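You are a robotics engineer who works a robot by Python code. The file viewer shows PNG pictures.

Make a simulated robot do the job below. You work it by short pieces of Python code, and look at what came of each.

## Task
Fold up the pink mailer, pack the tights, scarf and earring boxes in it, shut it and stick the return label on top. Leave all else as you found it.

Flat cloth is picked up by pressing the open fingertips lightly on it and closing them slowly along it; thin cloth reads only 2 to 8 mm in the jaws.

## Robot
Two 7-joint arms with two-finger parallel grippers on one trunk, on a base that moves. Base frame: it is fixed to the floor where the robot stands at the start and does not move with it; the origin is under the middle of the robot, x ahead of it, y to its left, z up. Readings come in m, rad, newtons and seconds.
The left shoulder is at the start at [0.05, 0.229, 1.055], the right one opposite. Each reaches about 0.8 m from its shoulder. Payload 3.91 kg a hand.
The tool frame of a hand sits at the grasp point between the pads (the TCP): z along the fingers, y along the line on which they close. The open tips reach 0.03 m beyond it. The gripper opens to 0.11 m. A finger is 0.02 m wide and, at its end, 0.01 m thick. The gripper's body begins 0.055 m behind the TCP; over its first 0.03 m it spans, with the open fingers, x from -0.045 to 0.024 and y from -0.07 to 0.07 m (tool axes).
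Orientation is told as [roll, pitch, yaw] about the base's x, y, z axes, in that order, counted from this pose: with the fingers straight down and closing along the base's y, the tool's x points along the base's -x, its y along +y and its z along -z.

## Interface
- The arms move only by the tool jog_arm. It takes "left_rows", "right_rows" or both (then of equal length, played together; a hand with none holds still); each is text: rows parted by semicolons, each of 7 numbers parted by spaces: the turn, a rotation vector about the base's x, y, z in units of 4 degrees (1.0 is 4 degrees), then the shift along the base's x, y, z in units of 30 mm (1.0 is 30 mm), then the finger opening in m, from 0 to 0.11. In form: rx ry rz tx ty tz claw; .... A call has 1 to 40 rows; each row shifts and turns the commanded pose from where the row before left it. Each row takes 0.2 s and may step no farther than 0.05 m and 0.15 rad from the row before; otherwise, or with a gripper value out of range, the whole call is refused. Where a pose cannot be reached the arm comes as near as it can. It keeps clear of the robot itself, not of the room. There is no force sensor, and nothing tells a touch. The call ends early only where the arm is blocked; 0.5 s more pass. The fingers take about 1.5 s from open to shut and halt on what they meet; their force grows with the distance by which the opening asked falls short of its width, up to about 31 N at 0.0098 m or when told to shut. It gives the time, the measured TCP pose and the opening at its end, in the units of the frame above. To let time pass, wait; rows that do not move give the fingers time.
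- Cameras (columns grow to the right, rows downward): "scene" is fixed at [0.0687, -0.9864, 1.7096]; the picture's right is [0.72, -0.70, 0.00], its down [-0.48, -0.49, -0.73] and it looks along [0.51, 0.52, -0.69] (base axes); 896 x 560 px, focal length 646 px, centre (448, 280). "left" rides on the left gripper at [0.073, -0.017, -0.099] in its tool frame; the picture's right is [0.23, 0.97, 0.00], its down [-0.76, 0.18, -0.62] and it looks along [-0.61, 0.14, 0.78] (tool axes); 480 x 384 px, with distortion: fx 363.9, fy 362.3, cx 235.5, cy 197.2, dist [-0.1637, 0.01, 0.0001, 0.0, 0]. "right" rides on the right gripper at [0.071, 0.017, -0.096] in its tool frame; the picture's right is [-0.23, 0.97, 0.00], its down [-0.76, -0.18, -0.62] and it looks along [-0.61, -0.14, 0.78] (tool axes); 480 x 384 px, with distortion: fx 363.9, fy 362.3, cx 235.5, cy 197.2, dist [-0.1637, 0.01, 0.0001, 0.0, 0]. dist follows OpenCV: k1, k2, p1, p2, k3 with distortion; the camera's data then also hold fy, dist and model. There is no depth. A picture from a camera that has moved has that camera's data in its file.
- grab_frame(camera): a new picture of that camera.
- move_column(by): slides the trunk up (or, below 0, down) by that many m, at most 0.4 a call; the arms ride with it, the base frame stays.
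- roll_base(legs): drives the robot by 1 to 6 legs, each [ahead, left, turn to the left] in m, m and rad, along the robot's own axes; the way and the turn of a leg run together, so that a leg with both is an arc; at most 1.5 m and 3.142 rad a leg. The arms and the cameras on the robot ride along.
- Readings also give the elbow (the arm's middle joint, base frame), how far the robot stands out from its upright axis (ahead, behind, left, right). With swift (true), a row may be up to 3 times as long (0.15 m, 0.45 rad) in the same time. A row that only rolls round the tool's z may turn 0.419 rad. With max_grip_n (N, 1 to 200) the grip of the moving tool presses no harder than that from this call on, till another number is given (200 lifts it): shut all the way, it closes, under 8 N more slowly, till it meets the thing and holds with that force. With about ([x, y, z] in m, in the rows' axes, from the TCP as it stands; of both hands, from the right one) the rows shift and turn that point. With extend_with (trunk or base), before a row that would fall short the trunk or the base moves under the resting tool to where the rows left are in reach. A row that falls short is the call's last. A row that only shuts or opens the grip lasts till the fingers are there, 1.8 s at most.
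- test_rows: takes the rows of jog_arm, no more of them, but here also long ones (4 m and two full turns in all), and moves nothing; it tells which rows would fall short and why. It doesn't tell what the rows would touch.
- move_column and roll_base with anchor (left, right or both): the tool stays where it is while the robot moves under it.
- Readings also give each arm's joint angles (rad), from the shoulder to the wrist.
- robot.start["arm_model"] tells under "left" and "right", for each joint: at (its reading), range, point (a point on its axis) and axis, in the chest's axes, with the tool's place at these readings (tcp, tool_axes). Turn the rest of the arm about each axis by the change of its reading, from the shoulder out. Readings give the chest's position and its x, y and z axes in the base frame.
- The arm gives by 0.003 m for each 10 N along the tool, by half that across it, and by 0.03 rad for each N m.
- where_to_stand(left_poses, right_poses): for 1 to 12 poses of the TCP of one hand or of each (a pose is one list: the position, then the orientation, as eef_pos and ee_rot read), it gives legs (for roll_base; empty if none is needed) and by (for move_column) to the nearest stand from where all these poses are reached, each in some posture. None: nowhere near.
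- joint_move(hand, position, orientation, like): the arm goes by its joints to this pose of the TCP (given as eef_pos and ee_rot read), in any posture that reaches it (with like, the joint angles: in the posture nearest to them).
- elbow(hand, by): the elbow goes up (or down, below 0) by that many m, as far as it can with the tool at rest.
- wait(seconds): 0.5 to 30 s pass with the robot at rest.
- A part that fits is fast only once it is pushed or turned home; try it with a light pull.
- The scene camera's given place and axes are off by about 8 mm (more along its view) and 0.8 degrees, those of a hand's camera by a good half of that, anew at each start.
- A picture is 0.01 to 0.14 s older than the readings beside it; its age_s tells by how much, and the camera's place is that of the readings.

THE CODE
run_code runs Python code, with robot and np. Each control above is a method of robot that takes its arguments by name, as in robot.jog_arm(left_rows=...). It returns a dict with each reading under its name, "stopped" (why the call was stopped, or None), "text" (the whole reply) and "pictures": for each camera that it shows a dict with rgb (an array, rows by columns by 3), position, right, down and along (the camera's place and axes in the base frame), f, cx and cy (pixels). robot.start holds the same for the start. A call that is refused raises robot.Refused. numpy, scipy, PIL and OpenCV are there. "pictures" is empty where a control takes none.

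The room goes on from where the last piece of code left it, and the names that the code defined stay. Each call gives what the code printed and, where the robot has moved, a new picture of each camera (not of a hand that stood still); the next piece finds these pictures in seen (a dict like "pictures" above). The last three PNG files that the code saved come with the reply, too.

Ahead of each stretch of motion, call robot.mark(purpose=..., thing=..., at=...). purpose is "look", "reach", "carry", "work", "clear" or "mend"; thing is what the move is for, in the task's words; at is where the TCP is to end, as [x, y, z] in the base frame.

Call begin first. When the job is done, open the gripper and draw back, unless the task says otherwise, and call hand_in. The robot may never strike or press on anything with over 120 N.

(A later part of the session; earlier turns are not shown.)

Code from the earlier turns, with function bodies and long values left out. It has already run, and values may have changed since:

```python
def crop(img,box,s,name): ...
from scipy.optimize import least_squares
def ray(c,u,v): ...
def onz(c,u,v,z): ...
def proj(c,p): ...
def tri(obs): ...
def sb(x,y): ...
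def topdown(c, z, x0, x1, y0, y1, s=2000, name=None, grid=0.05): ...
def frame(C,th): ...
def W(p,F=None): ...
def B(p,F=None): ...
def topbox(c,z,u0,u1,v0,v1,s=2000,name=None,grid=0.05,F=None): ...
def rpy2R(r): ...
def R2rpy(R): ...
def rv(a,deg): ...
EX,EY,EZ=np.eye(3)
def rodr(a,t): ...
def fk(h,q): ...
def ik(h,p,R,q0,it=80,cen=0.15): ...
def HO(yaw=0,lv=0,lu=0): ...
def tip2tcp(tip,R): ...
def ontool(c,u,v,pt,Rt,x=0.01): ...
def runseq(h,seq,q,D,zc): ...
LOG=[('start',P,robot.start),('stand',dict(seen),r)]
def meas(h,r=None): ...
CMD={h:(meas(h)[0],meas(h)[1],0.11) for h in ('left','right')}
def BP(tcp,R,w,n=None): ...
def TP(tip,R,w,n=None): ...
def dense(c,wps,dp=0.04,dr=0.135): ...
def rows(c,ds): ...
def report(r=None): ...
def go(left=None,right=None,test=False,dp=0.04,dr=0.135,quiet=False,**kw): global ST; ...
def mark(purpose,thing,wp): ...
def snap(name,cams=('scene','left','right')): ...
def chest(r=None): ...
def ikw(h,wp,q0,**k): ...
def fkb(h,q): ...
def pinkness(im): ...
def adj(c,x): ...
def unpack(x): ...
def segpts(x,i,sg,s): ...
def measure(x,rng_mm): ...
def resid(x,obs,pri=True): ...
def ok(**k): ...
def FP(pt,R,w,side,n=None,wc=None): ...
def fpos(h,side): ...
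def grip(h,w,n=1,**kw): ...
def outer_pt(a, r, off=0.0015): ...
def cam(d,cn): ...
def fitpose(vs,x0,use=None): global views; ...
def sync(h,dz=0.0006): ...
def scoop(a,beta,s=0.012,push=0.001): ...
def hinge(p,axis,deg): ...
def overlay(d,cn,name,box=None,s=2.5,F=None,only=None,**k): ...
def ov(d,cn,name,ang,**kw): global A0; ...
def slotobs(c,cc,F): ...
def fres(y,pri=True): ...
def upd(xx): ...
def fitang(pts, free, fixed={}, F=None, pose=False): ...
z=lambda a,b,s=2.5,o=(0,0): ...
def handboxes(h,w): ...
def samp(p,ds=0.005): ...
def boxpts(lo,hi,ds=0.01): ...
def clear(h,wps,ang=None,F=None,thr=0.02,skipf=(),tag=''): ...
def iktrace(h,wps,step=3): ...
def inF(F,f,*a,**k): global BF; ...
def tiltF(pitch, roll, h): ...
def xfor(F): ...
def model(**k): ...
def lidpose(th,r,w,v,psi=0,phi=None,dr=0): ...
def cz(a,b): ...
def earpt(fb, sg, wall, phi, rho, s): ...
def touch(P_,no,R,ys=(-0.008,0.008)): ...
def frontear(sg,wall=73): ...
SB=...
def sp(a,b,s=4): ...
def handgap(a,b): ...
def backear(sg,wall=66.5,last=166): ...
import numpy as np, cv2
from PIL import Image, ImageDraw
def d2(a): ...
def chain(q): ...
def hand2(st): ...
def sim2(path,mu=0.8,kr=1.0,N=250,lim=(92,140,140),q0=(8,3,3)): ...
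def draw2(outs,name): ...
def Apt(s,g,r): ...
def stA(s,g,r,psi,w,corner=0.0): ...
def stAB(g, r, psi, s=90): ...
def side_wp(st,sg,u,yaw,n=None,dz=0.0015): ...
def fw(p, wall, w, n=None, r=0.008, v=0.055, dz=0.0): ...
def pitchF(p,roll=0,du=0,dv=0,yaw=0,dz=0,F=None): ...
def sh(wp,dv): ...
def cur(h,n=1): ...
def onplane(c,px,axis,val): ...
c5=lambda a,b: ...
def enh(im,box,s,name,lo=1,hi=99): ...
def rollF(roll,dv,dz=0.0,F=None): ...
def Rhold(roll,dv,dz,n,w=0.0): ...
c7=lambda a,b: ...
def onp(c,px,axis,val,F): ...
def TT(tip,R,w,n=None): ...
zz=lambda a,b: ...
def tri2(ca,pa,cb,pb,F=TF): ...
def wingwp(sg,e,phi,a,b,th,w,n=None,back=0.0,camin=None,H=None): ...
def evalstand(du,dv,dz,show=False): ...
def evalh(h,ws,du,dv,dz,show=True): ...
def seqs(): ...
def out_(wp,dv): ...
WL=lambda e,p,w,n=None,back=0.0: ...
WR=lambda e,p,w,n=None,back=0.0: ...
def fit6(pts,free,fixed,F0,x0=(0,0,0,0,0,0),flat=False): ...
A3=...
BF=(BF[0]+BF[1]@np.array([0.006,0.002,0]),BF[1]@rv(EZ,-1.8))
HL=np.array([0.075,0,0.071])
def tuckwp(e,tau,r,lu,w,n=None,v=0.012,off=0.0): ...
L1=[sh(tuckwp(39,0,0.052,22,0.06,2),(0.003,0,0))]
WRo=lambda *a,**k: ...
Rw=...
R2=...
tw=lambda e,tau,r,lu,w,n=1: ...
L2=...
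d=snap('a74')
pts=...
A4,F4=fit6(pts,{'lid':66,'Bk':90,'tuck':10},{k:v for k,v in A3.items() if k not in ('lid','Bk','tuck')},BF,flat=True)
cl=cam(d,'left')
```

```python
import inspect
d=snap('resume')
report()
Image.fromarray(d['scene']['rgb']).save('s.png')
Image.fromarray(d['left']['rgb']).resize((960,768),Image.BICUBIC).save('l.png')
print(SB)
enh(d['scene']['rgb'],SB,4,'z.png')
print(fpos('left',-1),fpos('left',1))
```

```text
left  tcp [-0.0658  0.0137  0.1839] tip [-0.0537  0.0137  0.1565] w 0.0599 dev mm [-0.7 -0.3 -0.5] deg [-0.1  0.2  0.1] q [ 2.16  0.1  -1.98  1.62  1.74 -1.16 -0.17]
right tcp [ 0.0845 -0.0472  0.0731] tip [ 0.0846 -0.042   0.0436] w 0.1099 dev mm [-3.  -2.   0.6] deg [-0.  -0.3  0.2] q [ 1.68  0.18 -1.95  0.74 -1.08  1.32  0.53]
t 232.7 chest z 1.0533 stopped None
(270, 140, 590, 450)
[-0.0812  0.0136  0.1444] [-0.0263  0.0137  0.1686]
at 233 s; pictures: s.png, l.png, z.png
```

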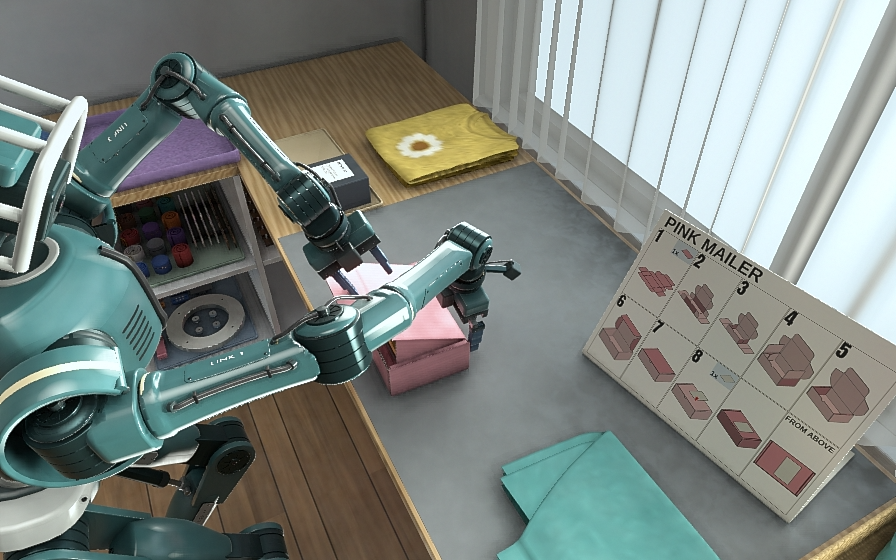

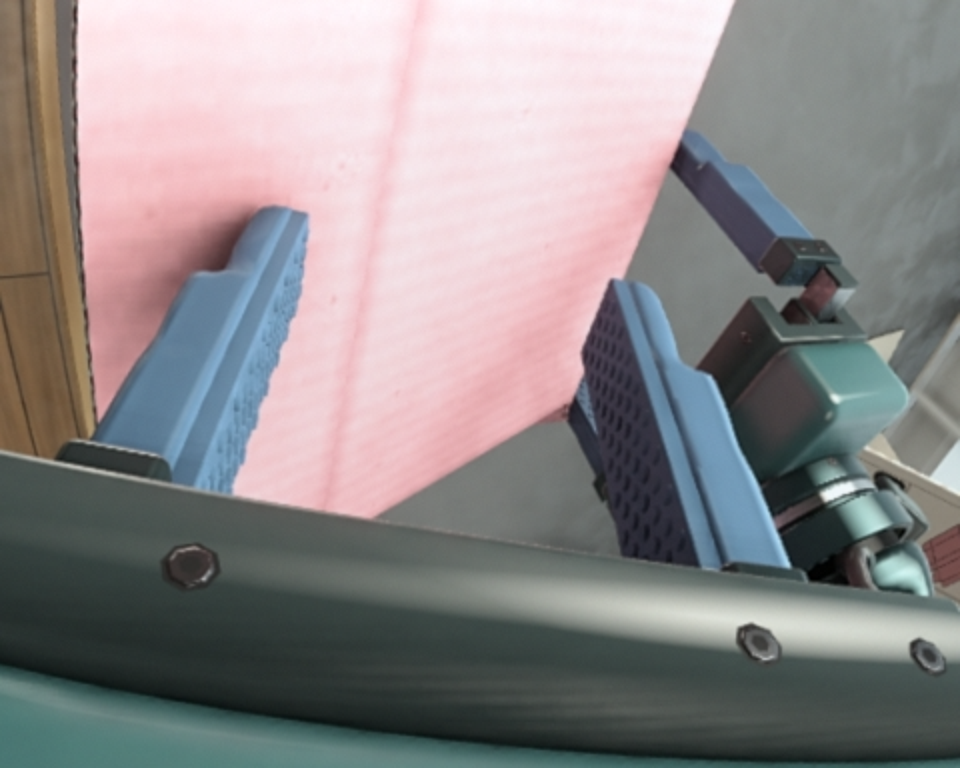

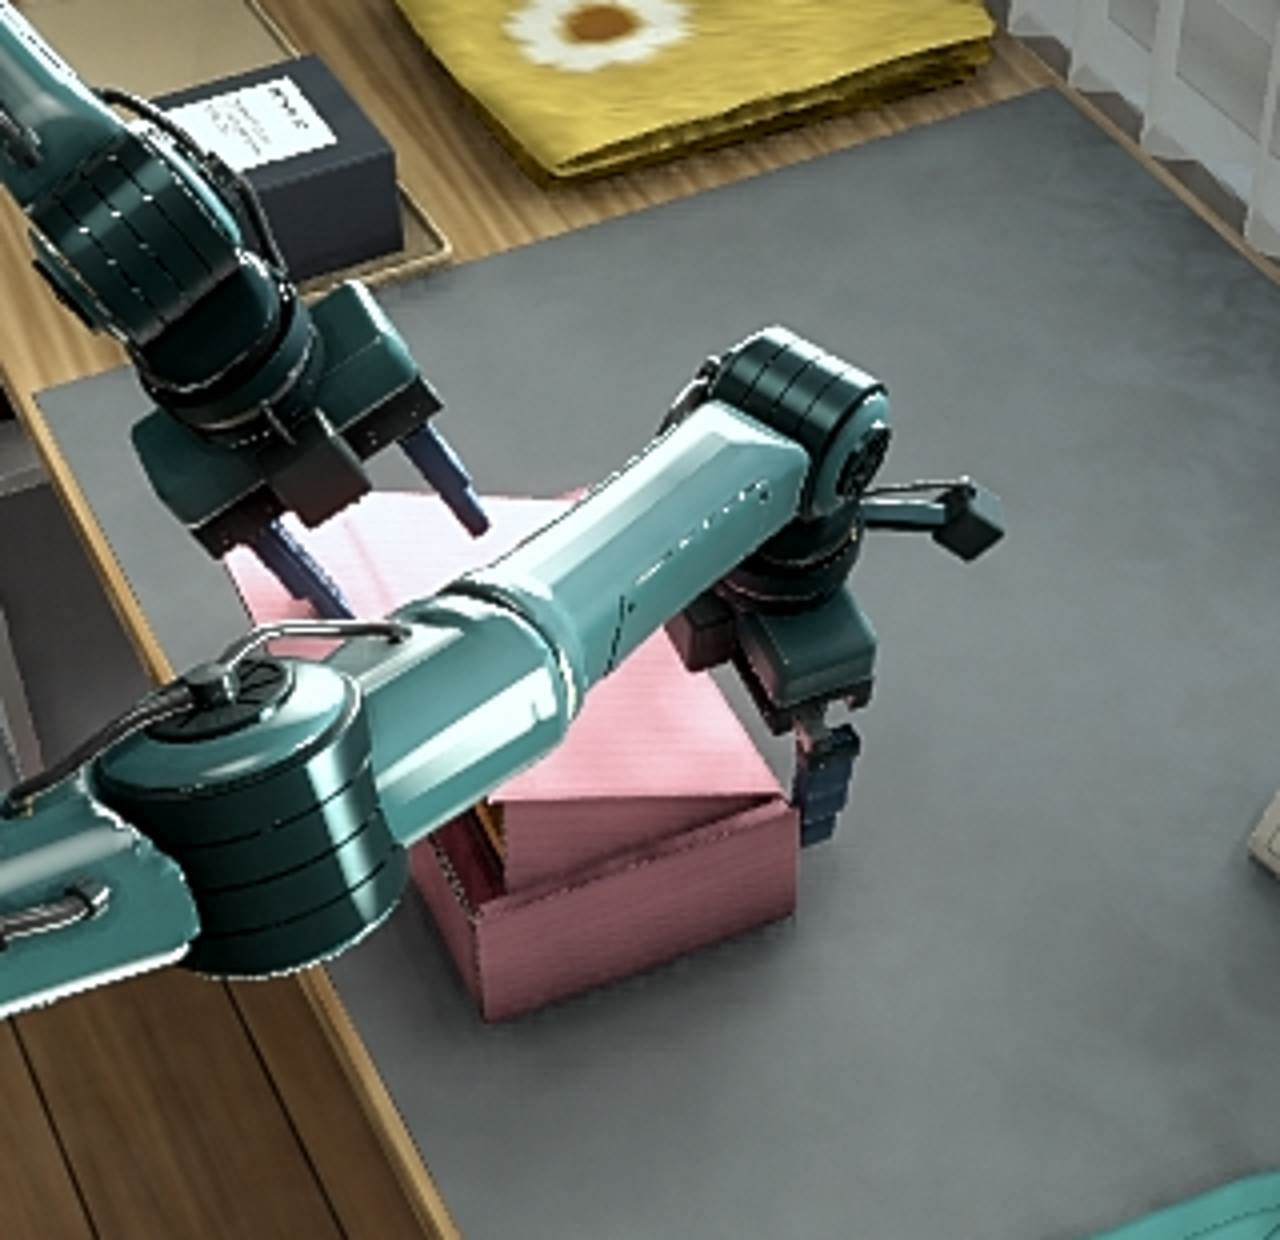

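```python
seq=[(23,10,0.036,25),(20,10,0.050,27),(12,14,0.051,30),(7,25,0.051,36),(6,40,0.051,42),(8,55,0.050,47),(10,70,0.049,50),(12,75,0.048,50),(20,85,0.046,45),(28,92,0.044,38),(33,98,0.043,35),(31,106,0.043,33),(26,108,0.043,32),(21,104,0.043,30)]
def fing(wp):
    p,R,w=wp[:3]; t=p+0.03*R[:,2]
    return [B(t-(w/2+0.008)*R[:,1])[[0,2]],B(t-(w/2)*R[:,1])[[0,2]],B(t+(w/2)*R[:,1])[[0,2]]]
print('now',np.round(fing(CMD['left']),4).tolist())
for e,tau,r,lu in seq:
    wp=tw(e,tau,r,lu,0.06); f=fing(wp)
    cr=np.array([0.075-0.145*np.cos(np.radians(e)),0.071+0.145*np.sin(np.radians(e))]); ed=cr+0.065*np.array([-np.cos(np.radians(e-tau)),np.sin(np.radians(e-tau))])
    # required friction
    Mt=0.5*np.radians(0.45*tau+8); Fn=Mt/r; Ml=0.40
    Ft=(Fn*(r+0.145*np.cos(np.radians(tau)))-Ml)/(0.145*np.sin(np.radians(tau)))
    print((e,tau),'A out',np.round(f[0],4),'A pad',np.round(f[1],4),'B',np.round(f[2],4),'B over lid %.3f'%(f[2][1]-(0.0722+(0.075-f[2][0])*np.tan(np.radians(e)))),'crease',np.round(cr,4),'edge',np.round(ed,4),'Fn %.1f mu %.2f'%(Fn,Ft/Fn))
wps=[tw(e,tau,r,lu,0.06) for e,tau,r,lu in seq]
print(ok(left=wps)); print([handgap(w,CMD['right']) for w in wps])
iktrace('left',wps,2)
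```

```text
now [[-0.0877, 0.1416], [-0.0804, 0.1449], [-0.0255, 0.1693]]
(23, 10) A out [-0.0949  0.1364] A pad [-0.0877  0.1398] B [-0.0333  0.1651] B over lid 0.047 crease [-0.0585  0.1277] edge [-0.1218  0.1423] Fn 3.0 mu 1.86
(20, 10) A out [-0.112   0.1298] A pad [-0.1048  0.1334] B [-0.0514  0.1606] B over lid 0.042 crease [-0.0613  0.1206] edge [-0.1253  0.1319] Fn 2.2 mu 0.38
(12, 14) A out [-0.1199  0.0993] A pad [-0.1129  0.1033] B [-0.061   0.1333] B over lid 0.032 crease [-0.0668  0.1011] edge [-0.1318  0.0989] Fn 2.4 mu 0.80
(7, 25) A out [-0.1199  0.0718] A pad [-0.1134  0.0765] B [-0.0649  0.1117] B over lid 0.022 crease [-0.0689  0.0887] edge [-0.1307  0.0686] Fn 3.3 mu 1.00
(6, 40) A out [-0.1139  0.0554] A pad [-0.108   0.0608] B [-0.0634  0.1009] B over lid 0.014 crease [-0.0692  0.0862] edge [-0.1231  0.0498] Fn 4.4 mu 0.77
(8, 55) A out [-0.1048  0.0515] A pad [-0.0994  0.0574] B [-0.0585  0.1013] B over lid 0.010 crease [-0.0686  0.0912] edge [-0.1129  0.0436] Fn 5.7 mu 0.53
(10, 70) A out [-0.095   0.0506] A pad [-0.0898  0.0567] B [-0.0513  0.1027] B over lid 0.008 crease [-0.0678  0.0962] edge [-0.1003  0.0399] Fn 7.0 mu 0.31
(12, 75) A out [-0.0915  0.0552] A pad [-0.0864  0.0614] B [-0.0478  0.1073] B over lid 0.009 crease [-0.0668  0.1011] edge [-0.0963  0.0432] Fn 7.6 mu 0.23
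(20, 85) A out [-0.0842  0.0761] A pad [-0.0786  0.0818] B [-0.0362  0.1242] B over lid 0.012 crease [-0.0613  0.1206] edge [-0.0887  0.0617] Fn 8.8 mu 0.09
(28, 92) A out [-0.0765  0.0973] A pad [-0.0702  0.1022] B [-0.0229  0.1391] B over lid 0.015 crease [-0.053   0.1391] edge [-0.0815  0.0807] Fn 9.8 mu -0.01
(33, 98) A out [-0.0693  0.109 ] A pad [-0.0627  0.1136] B [-0.0136  0.148 ] B over lid 0.018 crease [-0.0466  0.15  ] edge [-0.0741  0.0911] Fn 10.6 mu -0.10
(31, 106) A out [-0.0657  0.1019] A pad [-0.059   0.1063] B [-0.0087  0.1389] B over lid 0.016 crease [-0.0493  0.1457] edge [-0.0661  0.0829] Fn 11.3 mu -0.23
(26, 108) A out [-0.0671  0.0894] A pad [-0.0603  0.0936] B [-0.0094  0.1254] B over lid 0.012 crease [-0.0553  0.1346] edge [-0.0644  0.0702] Fn 11.5 mu -0.27
(21, 104) A out [-0.0716  0.0778] A pad [-0.0647  0.0818] B [-0.0127  0.1118] B over lid 0.006 crease [-0.0604  0.123 ] edge [-0.0683  0.0584] Fn 11.1 mu -0.20
14 rows: every row is in reach
True
[(np.float64(0.069), 'tip+1', 'body'), (np.float64(0.087), 'tip+1', 'body'), (np.float64(0.097), 'tip+1', 'body'), (np.float64(0.103), 'tip+1', 'body'), (np.float64(0.104), 'tip+1', 'body'), (np.float64(0.1), 'tip+1', 'body'), (np.float64(0.093), 'tip+1', 'body'), (np.float64(0.088), 'tip+1', 'body'), (np.float64(0.073), 'tip+1', 'body'), (np.float64(0.059), 'tip+1', 'body'), (np.float64(0.05), 'tip+1', 'body'), (np.float64(0.045), 'tip+1', 'body'), (np.float64(0.046), 'tip+1', 'body'), (np.float64(0.053), 'tip+1', 'body')]
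0 err 0.000 marg 0.53 [ 2.12  0.12 -1.93  1.67  1.66 -1.2  -0.11] elbow [-0.24  0.29  0.43]
2 err 0.000 marg 0.54 [ 2.05  0.14 -1.91  1.86  1.42 -1.23  0.13] elbow [-0.23  0.3   0.41]
4 err 0.000 marg 0.50 [ 1.94  0.1  -1.98  1.98  1.03 -1.31  0.41] elbow [-0.22  0.28  0.38]
6 err 0.000 marg 0.50 [ 1.86  0.09 -1.99  1.98  0.83 -1.4   0.46] elbow [-0.21  0.28  0.35]
8 err 0.000 marg 0.55 [ 1.85  0.15 -1.87  1.92  0.96 -1.38  0.28] elbow [-0.21  0.3   0.35]
10 err 0.000 marg 0.58 [ 1.86  0.18 -1.75  1.74  1.21 -1.37  0.01] elbow [-0.22  0.31  0.36]
12 err 0.000 marg 0.57 [ 1.8   0.17 -1.75  1.7   1.22 -1.36 -0.03] elbow [-0.21  0.31  0.34]
13 err 0.000 marg 0.57 [ 1.77  0.17 -1.74  1.69  1.22 -1.37 -0.04] elbow [-0.21  0.31  0.33]
at 233 s; pictures: scene
```

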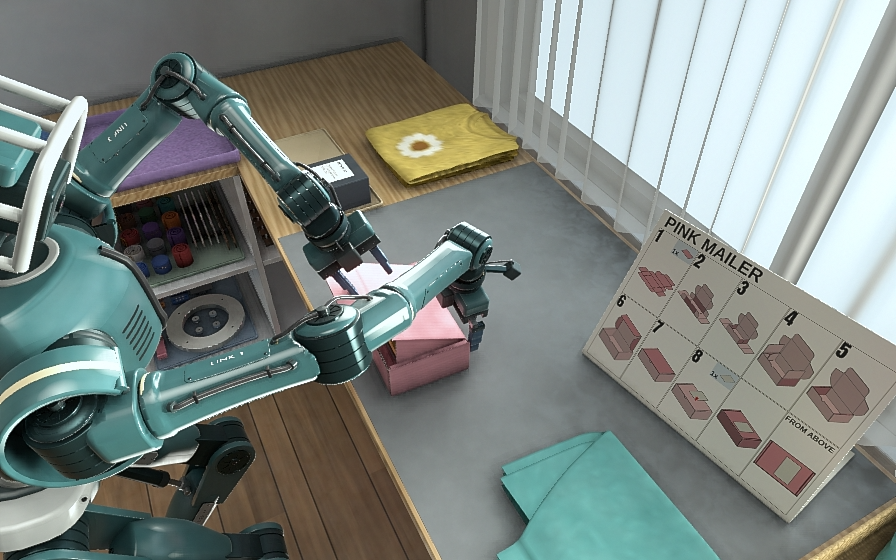

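```python
wps=[tw(23,10,0.038,25,0.06,2),tw(20,10,0.050,27,0.06,2),tw(12,14,0.051,30,0.06,2),tw(7,25,0.051,36,0.06,2),tw(6,40,0.051,42,0.06,2)]
mark('work','tuck flap of the pink mailer',wps[-1])
go(left=wps)
d=snap('tk1')
enh(d['scene']['rgb'],SB,4,'z.png')
Image.fromarray(d['left']['rgb']).resize((960,768),Image.BICUBIC).save('l.png')
```

```text
left  tcp [-0.1075  0.0129  0.1041] tip [-0.0875  0.0128  0.0818] w 0.0592 dev mm [-1.8 -1.1  1. ] deg [-0.2  0.1  0.1] q [ 2.17 -0.04 -2.17  1.97  1.16 -1.06  0.55]
right tcp [ 0.0845 -0.0473  0.0731] tip [ 0.0847 -0.0422  0.0436] w 0.1099 dev mm [-3.  -2.1  0.6] deg [-0.  -0.3  0.1] q [ 1.68  0.18 -1.95  0.74 -1.08  1.32  0.53]
t 235.0 chest z 1.0541 stopped None
at 235 s; pictures: scene, left, z.png, l.png
```

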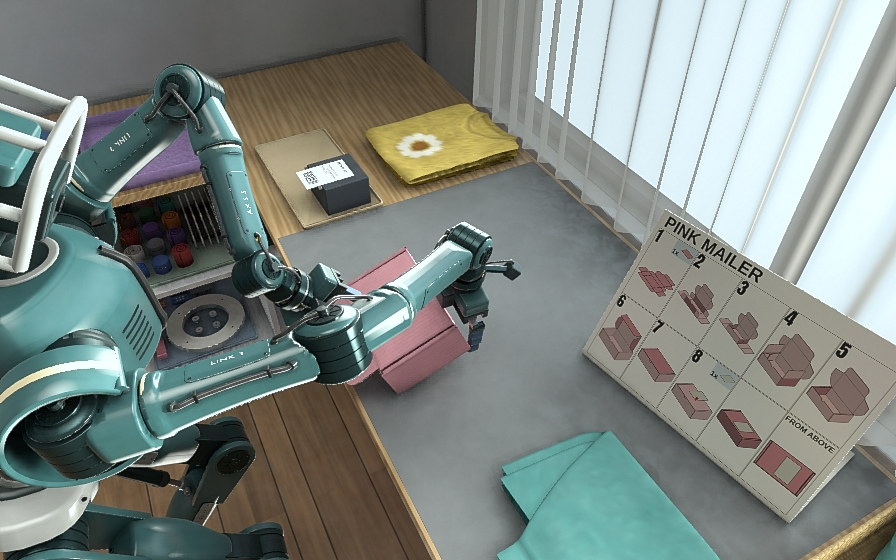

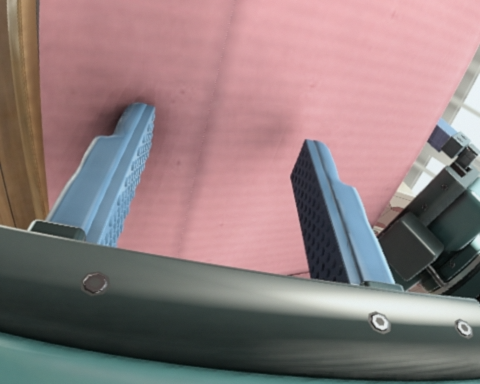

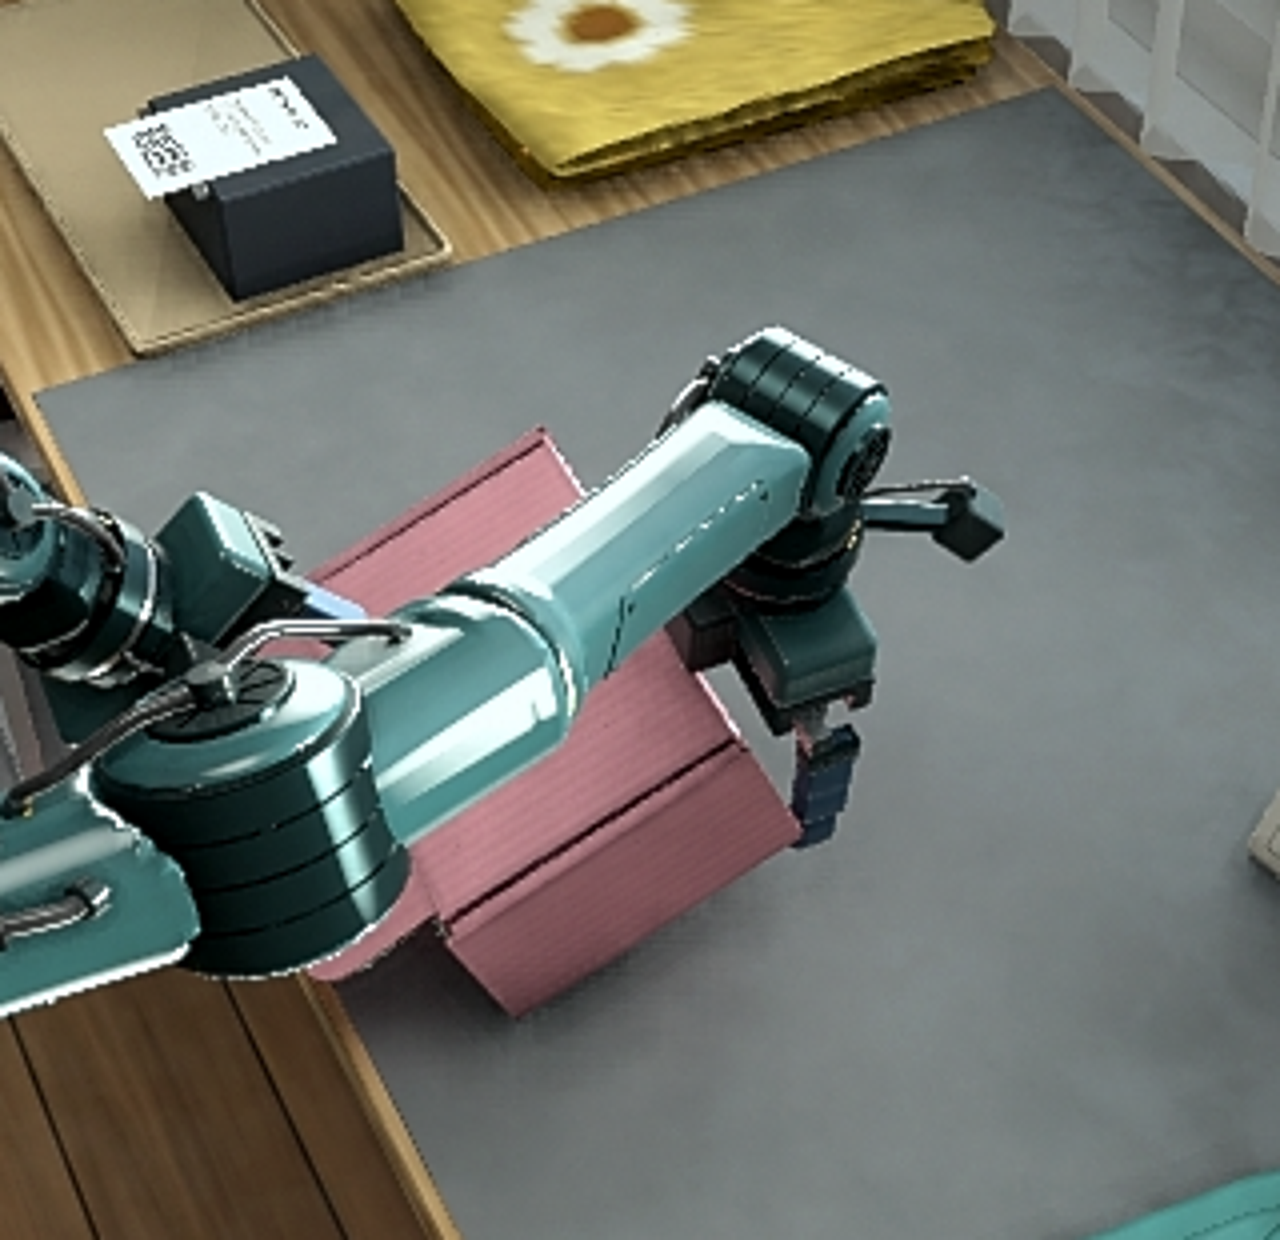

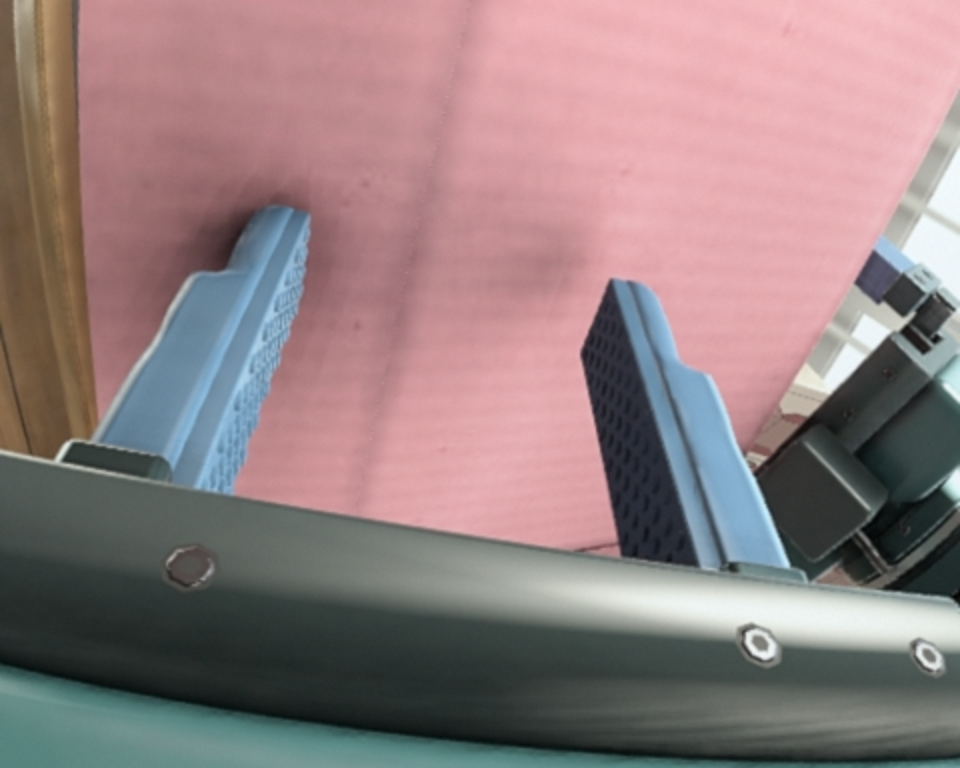

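```python
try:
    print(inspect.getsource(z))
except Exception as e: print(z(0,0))
zp=lambda x,y:np.array([270+x/4-0.5,140+y/4-0.5])
pts=[(d,'scene','sR',0,zp(517,1017)),(d,'scene','sR',1,zp(446,938)),(d,'scene','sR',2,zp(744,750)),(d,'scene','sR',3,zp(803,833)),(d,'scene','sL',2,zp(541,429))]
a,Fx=fit6(pts,{}, dict(A3,lid=90,tuck=15,Bk=90),BF,x0=(0,0,15,0,-12,0))
for tk in (15,): ov(d,'scene','z.png',dict(A3,lid=90,tuck=tk,Bk=90),box=SB,s=4,F=Fx)
M=model(**dict(A3,lid=90,tuck=15,Bk=90))
for n in ('floor','lid','tuck'): print(n,np.round(B(W(M[n],Fx)),4).tolist())
print('A in box frame',B(W(fpos('left',-1)),Fx),'B',B(W(fpos('left',1)),Fx))
ov(d,'left','l.png',dict(A3,lid=90,tuck=15,Bk=90),box=(0,0,480,384),s=2,F=Fx)
```

```text
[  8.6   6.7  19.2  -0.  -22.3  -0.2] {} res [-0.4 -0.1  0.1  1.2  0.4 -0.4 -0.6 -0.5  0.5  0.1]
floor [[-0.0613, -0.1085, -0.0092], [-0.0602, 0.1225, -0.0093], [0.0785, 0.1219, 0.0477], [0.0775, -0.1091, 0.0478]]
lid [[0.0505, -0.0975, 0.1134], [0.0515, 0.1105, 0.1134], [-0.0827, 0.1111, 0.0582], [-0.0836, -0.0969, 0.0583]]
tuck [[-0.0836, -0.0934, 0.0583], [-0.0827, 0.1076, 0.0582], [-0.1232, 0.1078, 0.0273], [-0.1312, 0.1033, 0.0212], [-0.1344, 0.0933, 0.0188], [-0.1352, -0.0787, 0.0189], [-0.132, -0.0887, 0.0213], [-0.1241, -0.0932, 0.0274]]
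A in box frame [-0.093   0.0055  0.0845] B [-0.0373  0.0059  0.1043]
at 235 s; pictures: z.png, l.png
```

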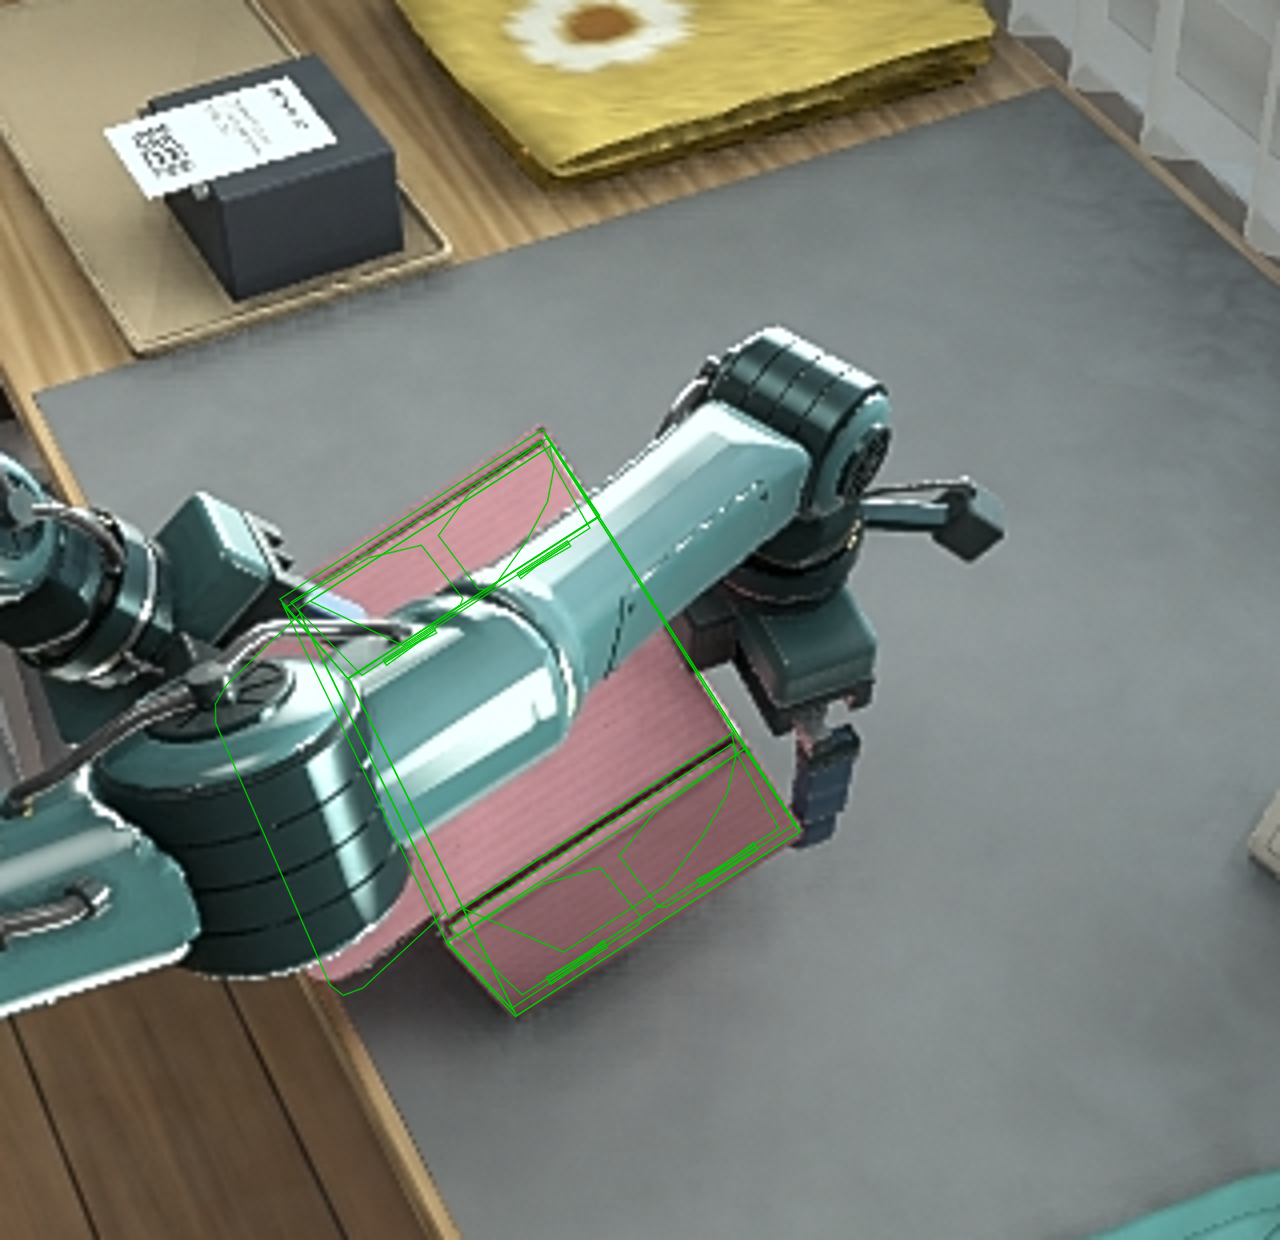

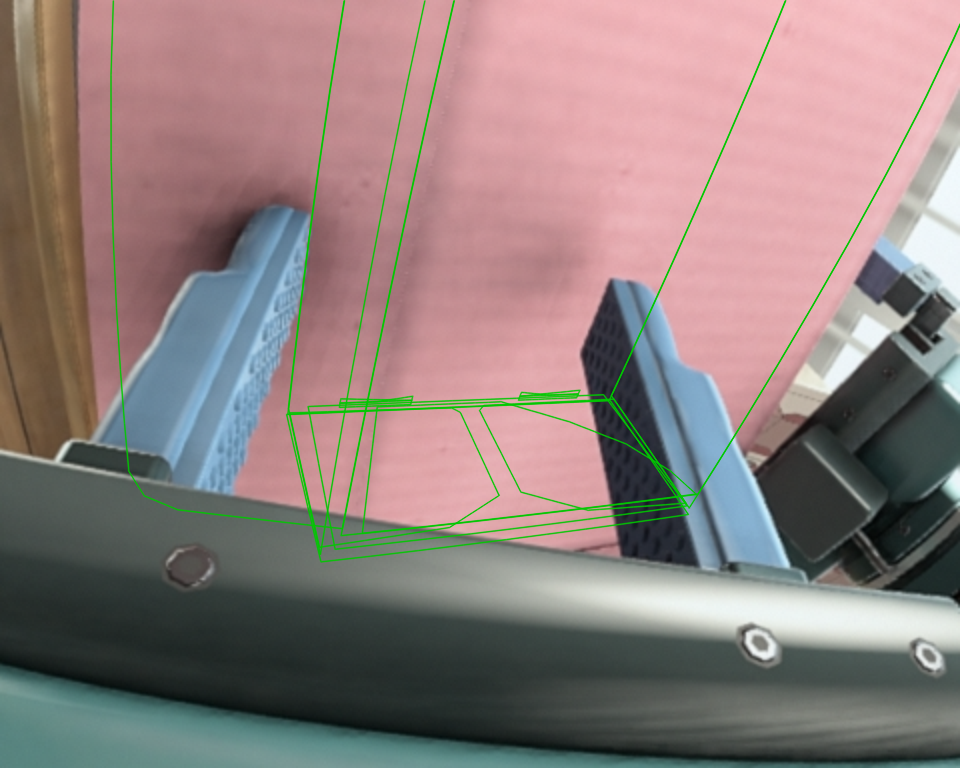

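```python
def pitchFront(p,du=0,dv=0,yaw=0,F=None):
    F=F or BF
    R=rv(EZ,yaw)@rv(EY,-p); h=np.array([-0.075,0,0])
    o=h+np.array([du,dv,0])-R@h
    return (F[0]+F[1]@o,F[1]@R)
def edge_res(c,a,b,px):
    r=ray(c,*px); org,dr=r; n=np.cross(a-org,b-org); return n@dr/np.linalg.norm(dr)/np.linalg.norm(n)*c['f']
lp=lambda x,y:np.array([x/2-0.5,y/2-0.5])
cS,cL=cam(d,'scene'),cam(d,'left')
def rs(x):
    F=pitchFront(x[0],x[1]/1e3,x[2]/1e3,x[3]); M=model(**dict(A3,lid=x[4],tuck=x[5],Bk=90)); o=[]
    for _,cn,pn,vi,px in pts: o+=list(proj(cS,W(M[pn][vi],F))-px)
    n=F[1][:,2]*0.00125
    cr=W(M['tuck'][[0,1]],F)+n; ed=W(M['tuck'][[4,5]],F)+n; hg=W(M['lid'][[0,1]],F)+n
    for px in ((471,5),(425,200),(358,505)): o.append(0.3*edge_res(cL,cr[0],cr[1],lp(*px)))
    for px in ((78,20),(84,250),(97,420)): o.append(0.3*edge_res(cL,ed[0],ed[1],lp(*px)))
    for px in ((955,100),(860,270),(780,420)): o.append(0.2*edge_res(cL,hg[0],hg[1],lp(*px)))
    return np.array(o)
s=least_squares(rs,[22,9,0,0,90,10],loss='soft_l1'); print(np.round(s.x,1),np.round(s.fun,1))
Fp=pitchFront(s.x[0],s.x[1]/1e3,s.x[2]/1e3,s.x[3]); Ap=dict(A3,lid=s.x[4],tuck=s.x[5],Bk=90)
M=model(**Ap)
for n in ('floor','lid'): print(n,np.round(B(W(M[n],Fp)),4).tolist())
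print('A in box frame',B(W(fpos('left',-1)),Fp),'B',B(W(fpos('left',1)),Fp))
print('right fingers',fpos('right',-1),fpos('right',1))
ov(d,'scene','z.png',Ap,box=SB,s=4,F=Fp); ov(d,'left','l.png',Ap,box=(0,0,480,384),s=2,F=Fp)
Image.fromarray(d['right']['rgb']).resize((960,768),Image.BICUBIC).save('r.png')
```

```text
[21.9  9.3 -1.2  0.2 90.2 -5.9] [-1.   0.9 -0.5  1.9  0.6 -0.4 -0.5 -0.2 -0.8 -0.3  0.1 -0.1 -0.4  0.2  0.4  0.9 -0.2 -0.4  0.6]
floor [[-0.0652, -0.1167, 0.0], [-0.0661, 0.1143, 0.0], [0.073, 0.1149, 0.0561], [0.0739, -0.1161, 0.0561]]
lid [[0.0474, -0.1047, 0.1219], [0.0465, 0.1033, 0.1219], [-0.0878, 0.1027, 0.0671], [-0.0869, -0.1053, 0.0671]]
A in box frame [-0.0925  0.0141  0.0739] B [-0.0368  0.0141  0.0941]
right fingers [0.0846 0.012  0.0531] [ 0.0849 -0.0963  0.0341]
at 235 s; pictures: z.png, l.png, r.png
```

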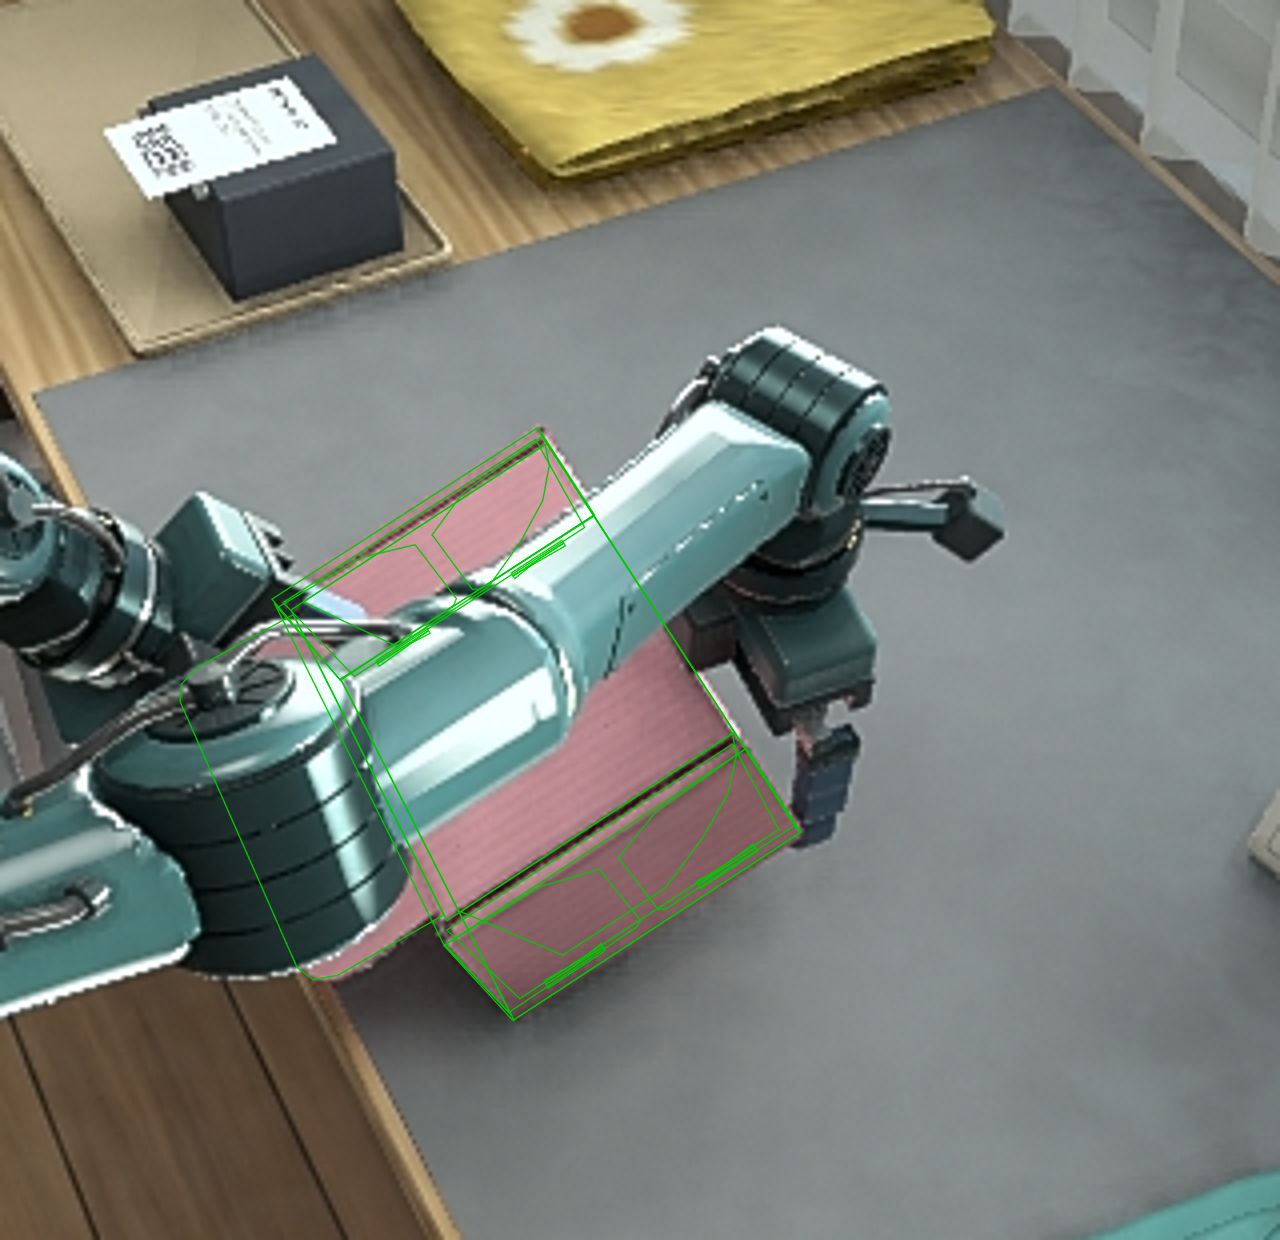

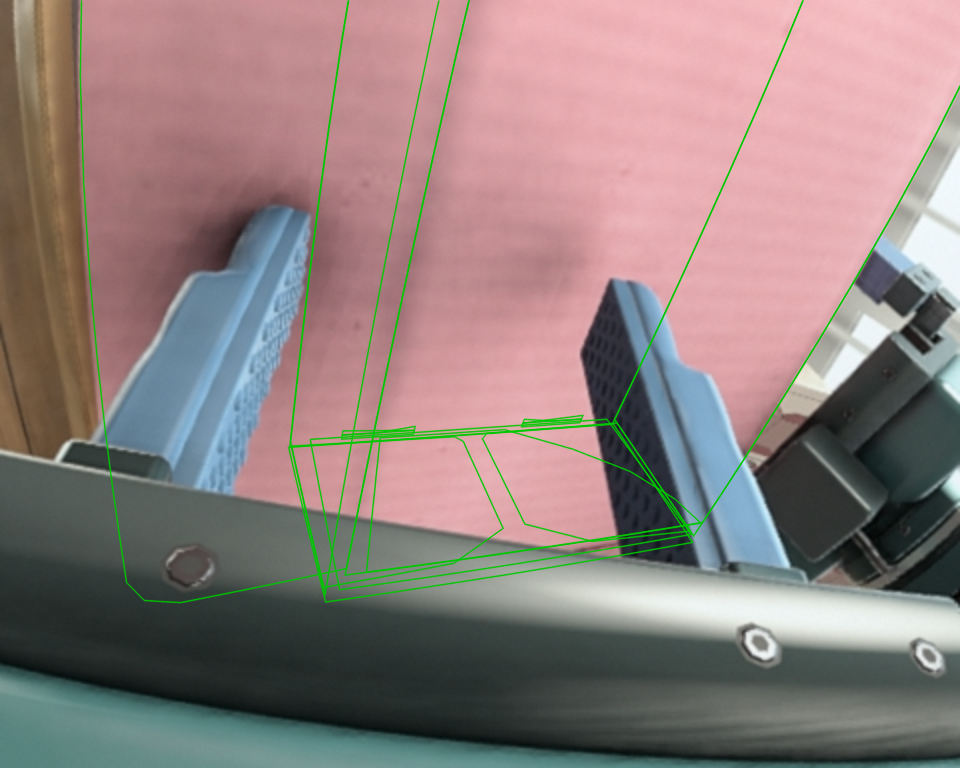

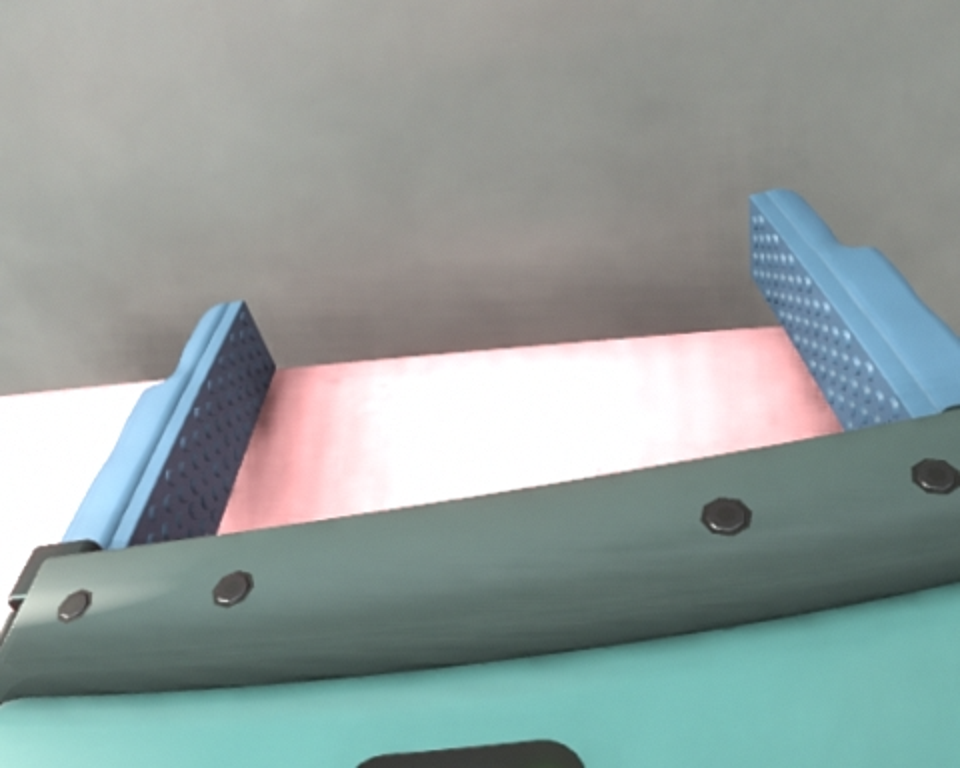

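```python
print([ (i,l[0]) for i,l in enumerate(LOG)][-45:])
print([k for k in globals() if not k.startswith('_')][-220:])
```

```text
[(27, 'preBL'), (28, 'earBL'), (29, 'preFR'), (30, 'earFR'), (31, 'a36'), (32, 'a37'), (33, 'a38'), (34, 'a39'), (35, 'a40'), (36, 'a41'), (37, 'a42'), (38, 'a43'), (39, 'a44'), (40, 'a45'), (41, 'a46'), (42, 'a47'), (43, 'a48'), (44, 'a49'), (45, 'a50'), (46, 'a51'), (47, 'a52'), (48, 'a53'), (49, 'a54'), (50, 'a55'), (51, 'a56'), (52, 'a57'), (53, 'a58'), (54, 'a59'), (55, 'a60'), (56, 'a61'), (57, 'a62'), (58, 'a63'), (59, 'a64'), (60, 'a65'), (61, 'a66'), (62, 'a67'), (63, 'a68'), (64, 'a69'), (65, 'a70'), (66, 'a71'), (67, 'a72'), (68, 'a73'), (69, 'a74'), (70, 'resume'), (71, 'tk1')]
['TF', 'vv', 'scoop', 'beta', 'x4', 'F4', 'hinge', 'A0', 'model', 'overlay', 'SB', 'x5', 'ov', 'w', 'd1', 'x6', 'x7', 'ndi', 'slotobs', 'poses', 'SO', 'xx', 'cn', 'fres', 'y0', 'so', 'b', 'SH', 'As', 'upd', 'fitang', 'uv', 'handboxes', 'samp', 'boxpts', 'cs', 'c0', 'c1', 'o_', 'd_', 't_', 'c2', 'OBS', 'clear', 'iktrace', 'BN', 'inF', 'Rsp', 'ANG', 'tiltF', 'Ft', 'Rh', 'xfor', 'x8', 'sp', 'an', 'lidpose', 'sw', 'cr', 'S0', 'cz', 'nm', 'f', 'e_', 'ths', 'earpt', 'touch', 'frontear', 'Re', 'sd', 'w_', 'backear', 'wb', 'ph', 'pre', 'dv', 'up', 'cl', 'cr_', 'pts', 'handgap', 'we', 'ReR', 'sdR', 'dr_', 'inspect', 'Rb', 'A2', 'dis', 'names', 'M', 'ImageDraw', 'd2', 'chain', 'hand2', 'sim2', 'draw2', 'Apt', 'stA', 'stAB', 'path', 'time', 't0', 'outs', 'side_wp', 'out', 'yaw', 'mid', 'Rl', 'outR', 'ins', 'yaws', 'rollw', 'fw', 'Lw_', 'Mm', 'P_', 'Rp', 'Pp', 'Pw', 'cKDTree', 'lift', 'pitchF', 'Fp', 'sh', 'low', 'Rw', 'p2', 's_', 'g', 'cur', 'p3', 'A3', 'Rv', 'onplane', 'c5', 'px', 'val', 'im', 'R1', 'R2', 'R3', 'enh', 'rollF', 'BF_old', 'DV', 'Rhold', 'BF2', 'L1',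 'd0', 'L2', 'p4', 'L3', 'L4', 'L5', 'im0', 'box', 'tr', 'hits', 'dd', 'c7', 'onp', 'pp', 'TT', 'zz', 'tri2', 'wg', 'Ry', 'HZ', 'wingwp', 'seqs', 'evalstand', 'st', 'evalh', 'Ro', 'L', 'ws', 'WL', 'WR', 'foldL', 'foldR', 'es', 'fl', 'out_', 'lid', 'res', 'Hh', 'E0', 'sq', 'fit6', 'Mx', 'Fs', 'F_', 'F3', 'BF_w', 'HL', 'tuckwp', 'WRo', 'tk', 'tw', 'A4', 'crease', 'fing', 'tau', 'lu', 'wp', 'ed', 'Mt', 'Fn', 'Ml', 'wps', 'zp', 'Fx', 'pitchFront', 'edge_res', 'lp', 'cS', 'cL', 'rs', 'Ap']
at 235 s; pictures: none, as the robot has not moved
```

```python
ims=[]
for i in range(54,72):
    nm_,dd_,st_=LOG[i]
    if 'scene' in dd_:
        im=Image.fromarray(dd_['scene']['rgb']).crop((300,210,520,410)).resize((330,300),Image.BICUBIC)
        ImageDraw.Draw(im).text((5,5),'%d %s'%(i,nm_),fill=(255,255,0)); ims.append(im)
Wd=Image.new('RGB',(330*5,300*4))
for k,im in enumerate(ims): Wd.paste(im,(330*(k%5),300*(k//5)))
Wd.save('z.png')
```

```text
at 235 s; pictures: z.png
```

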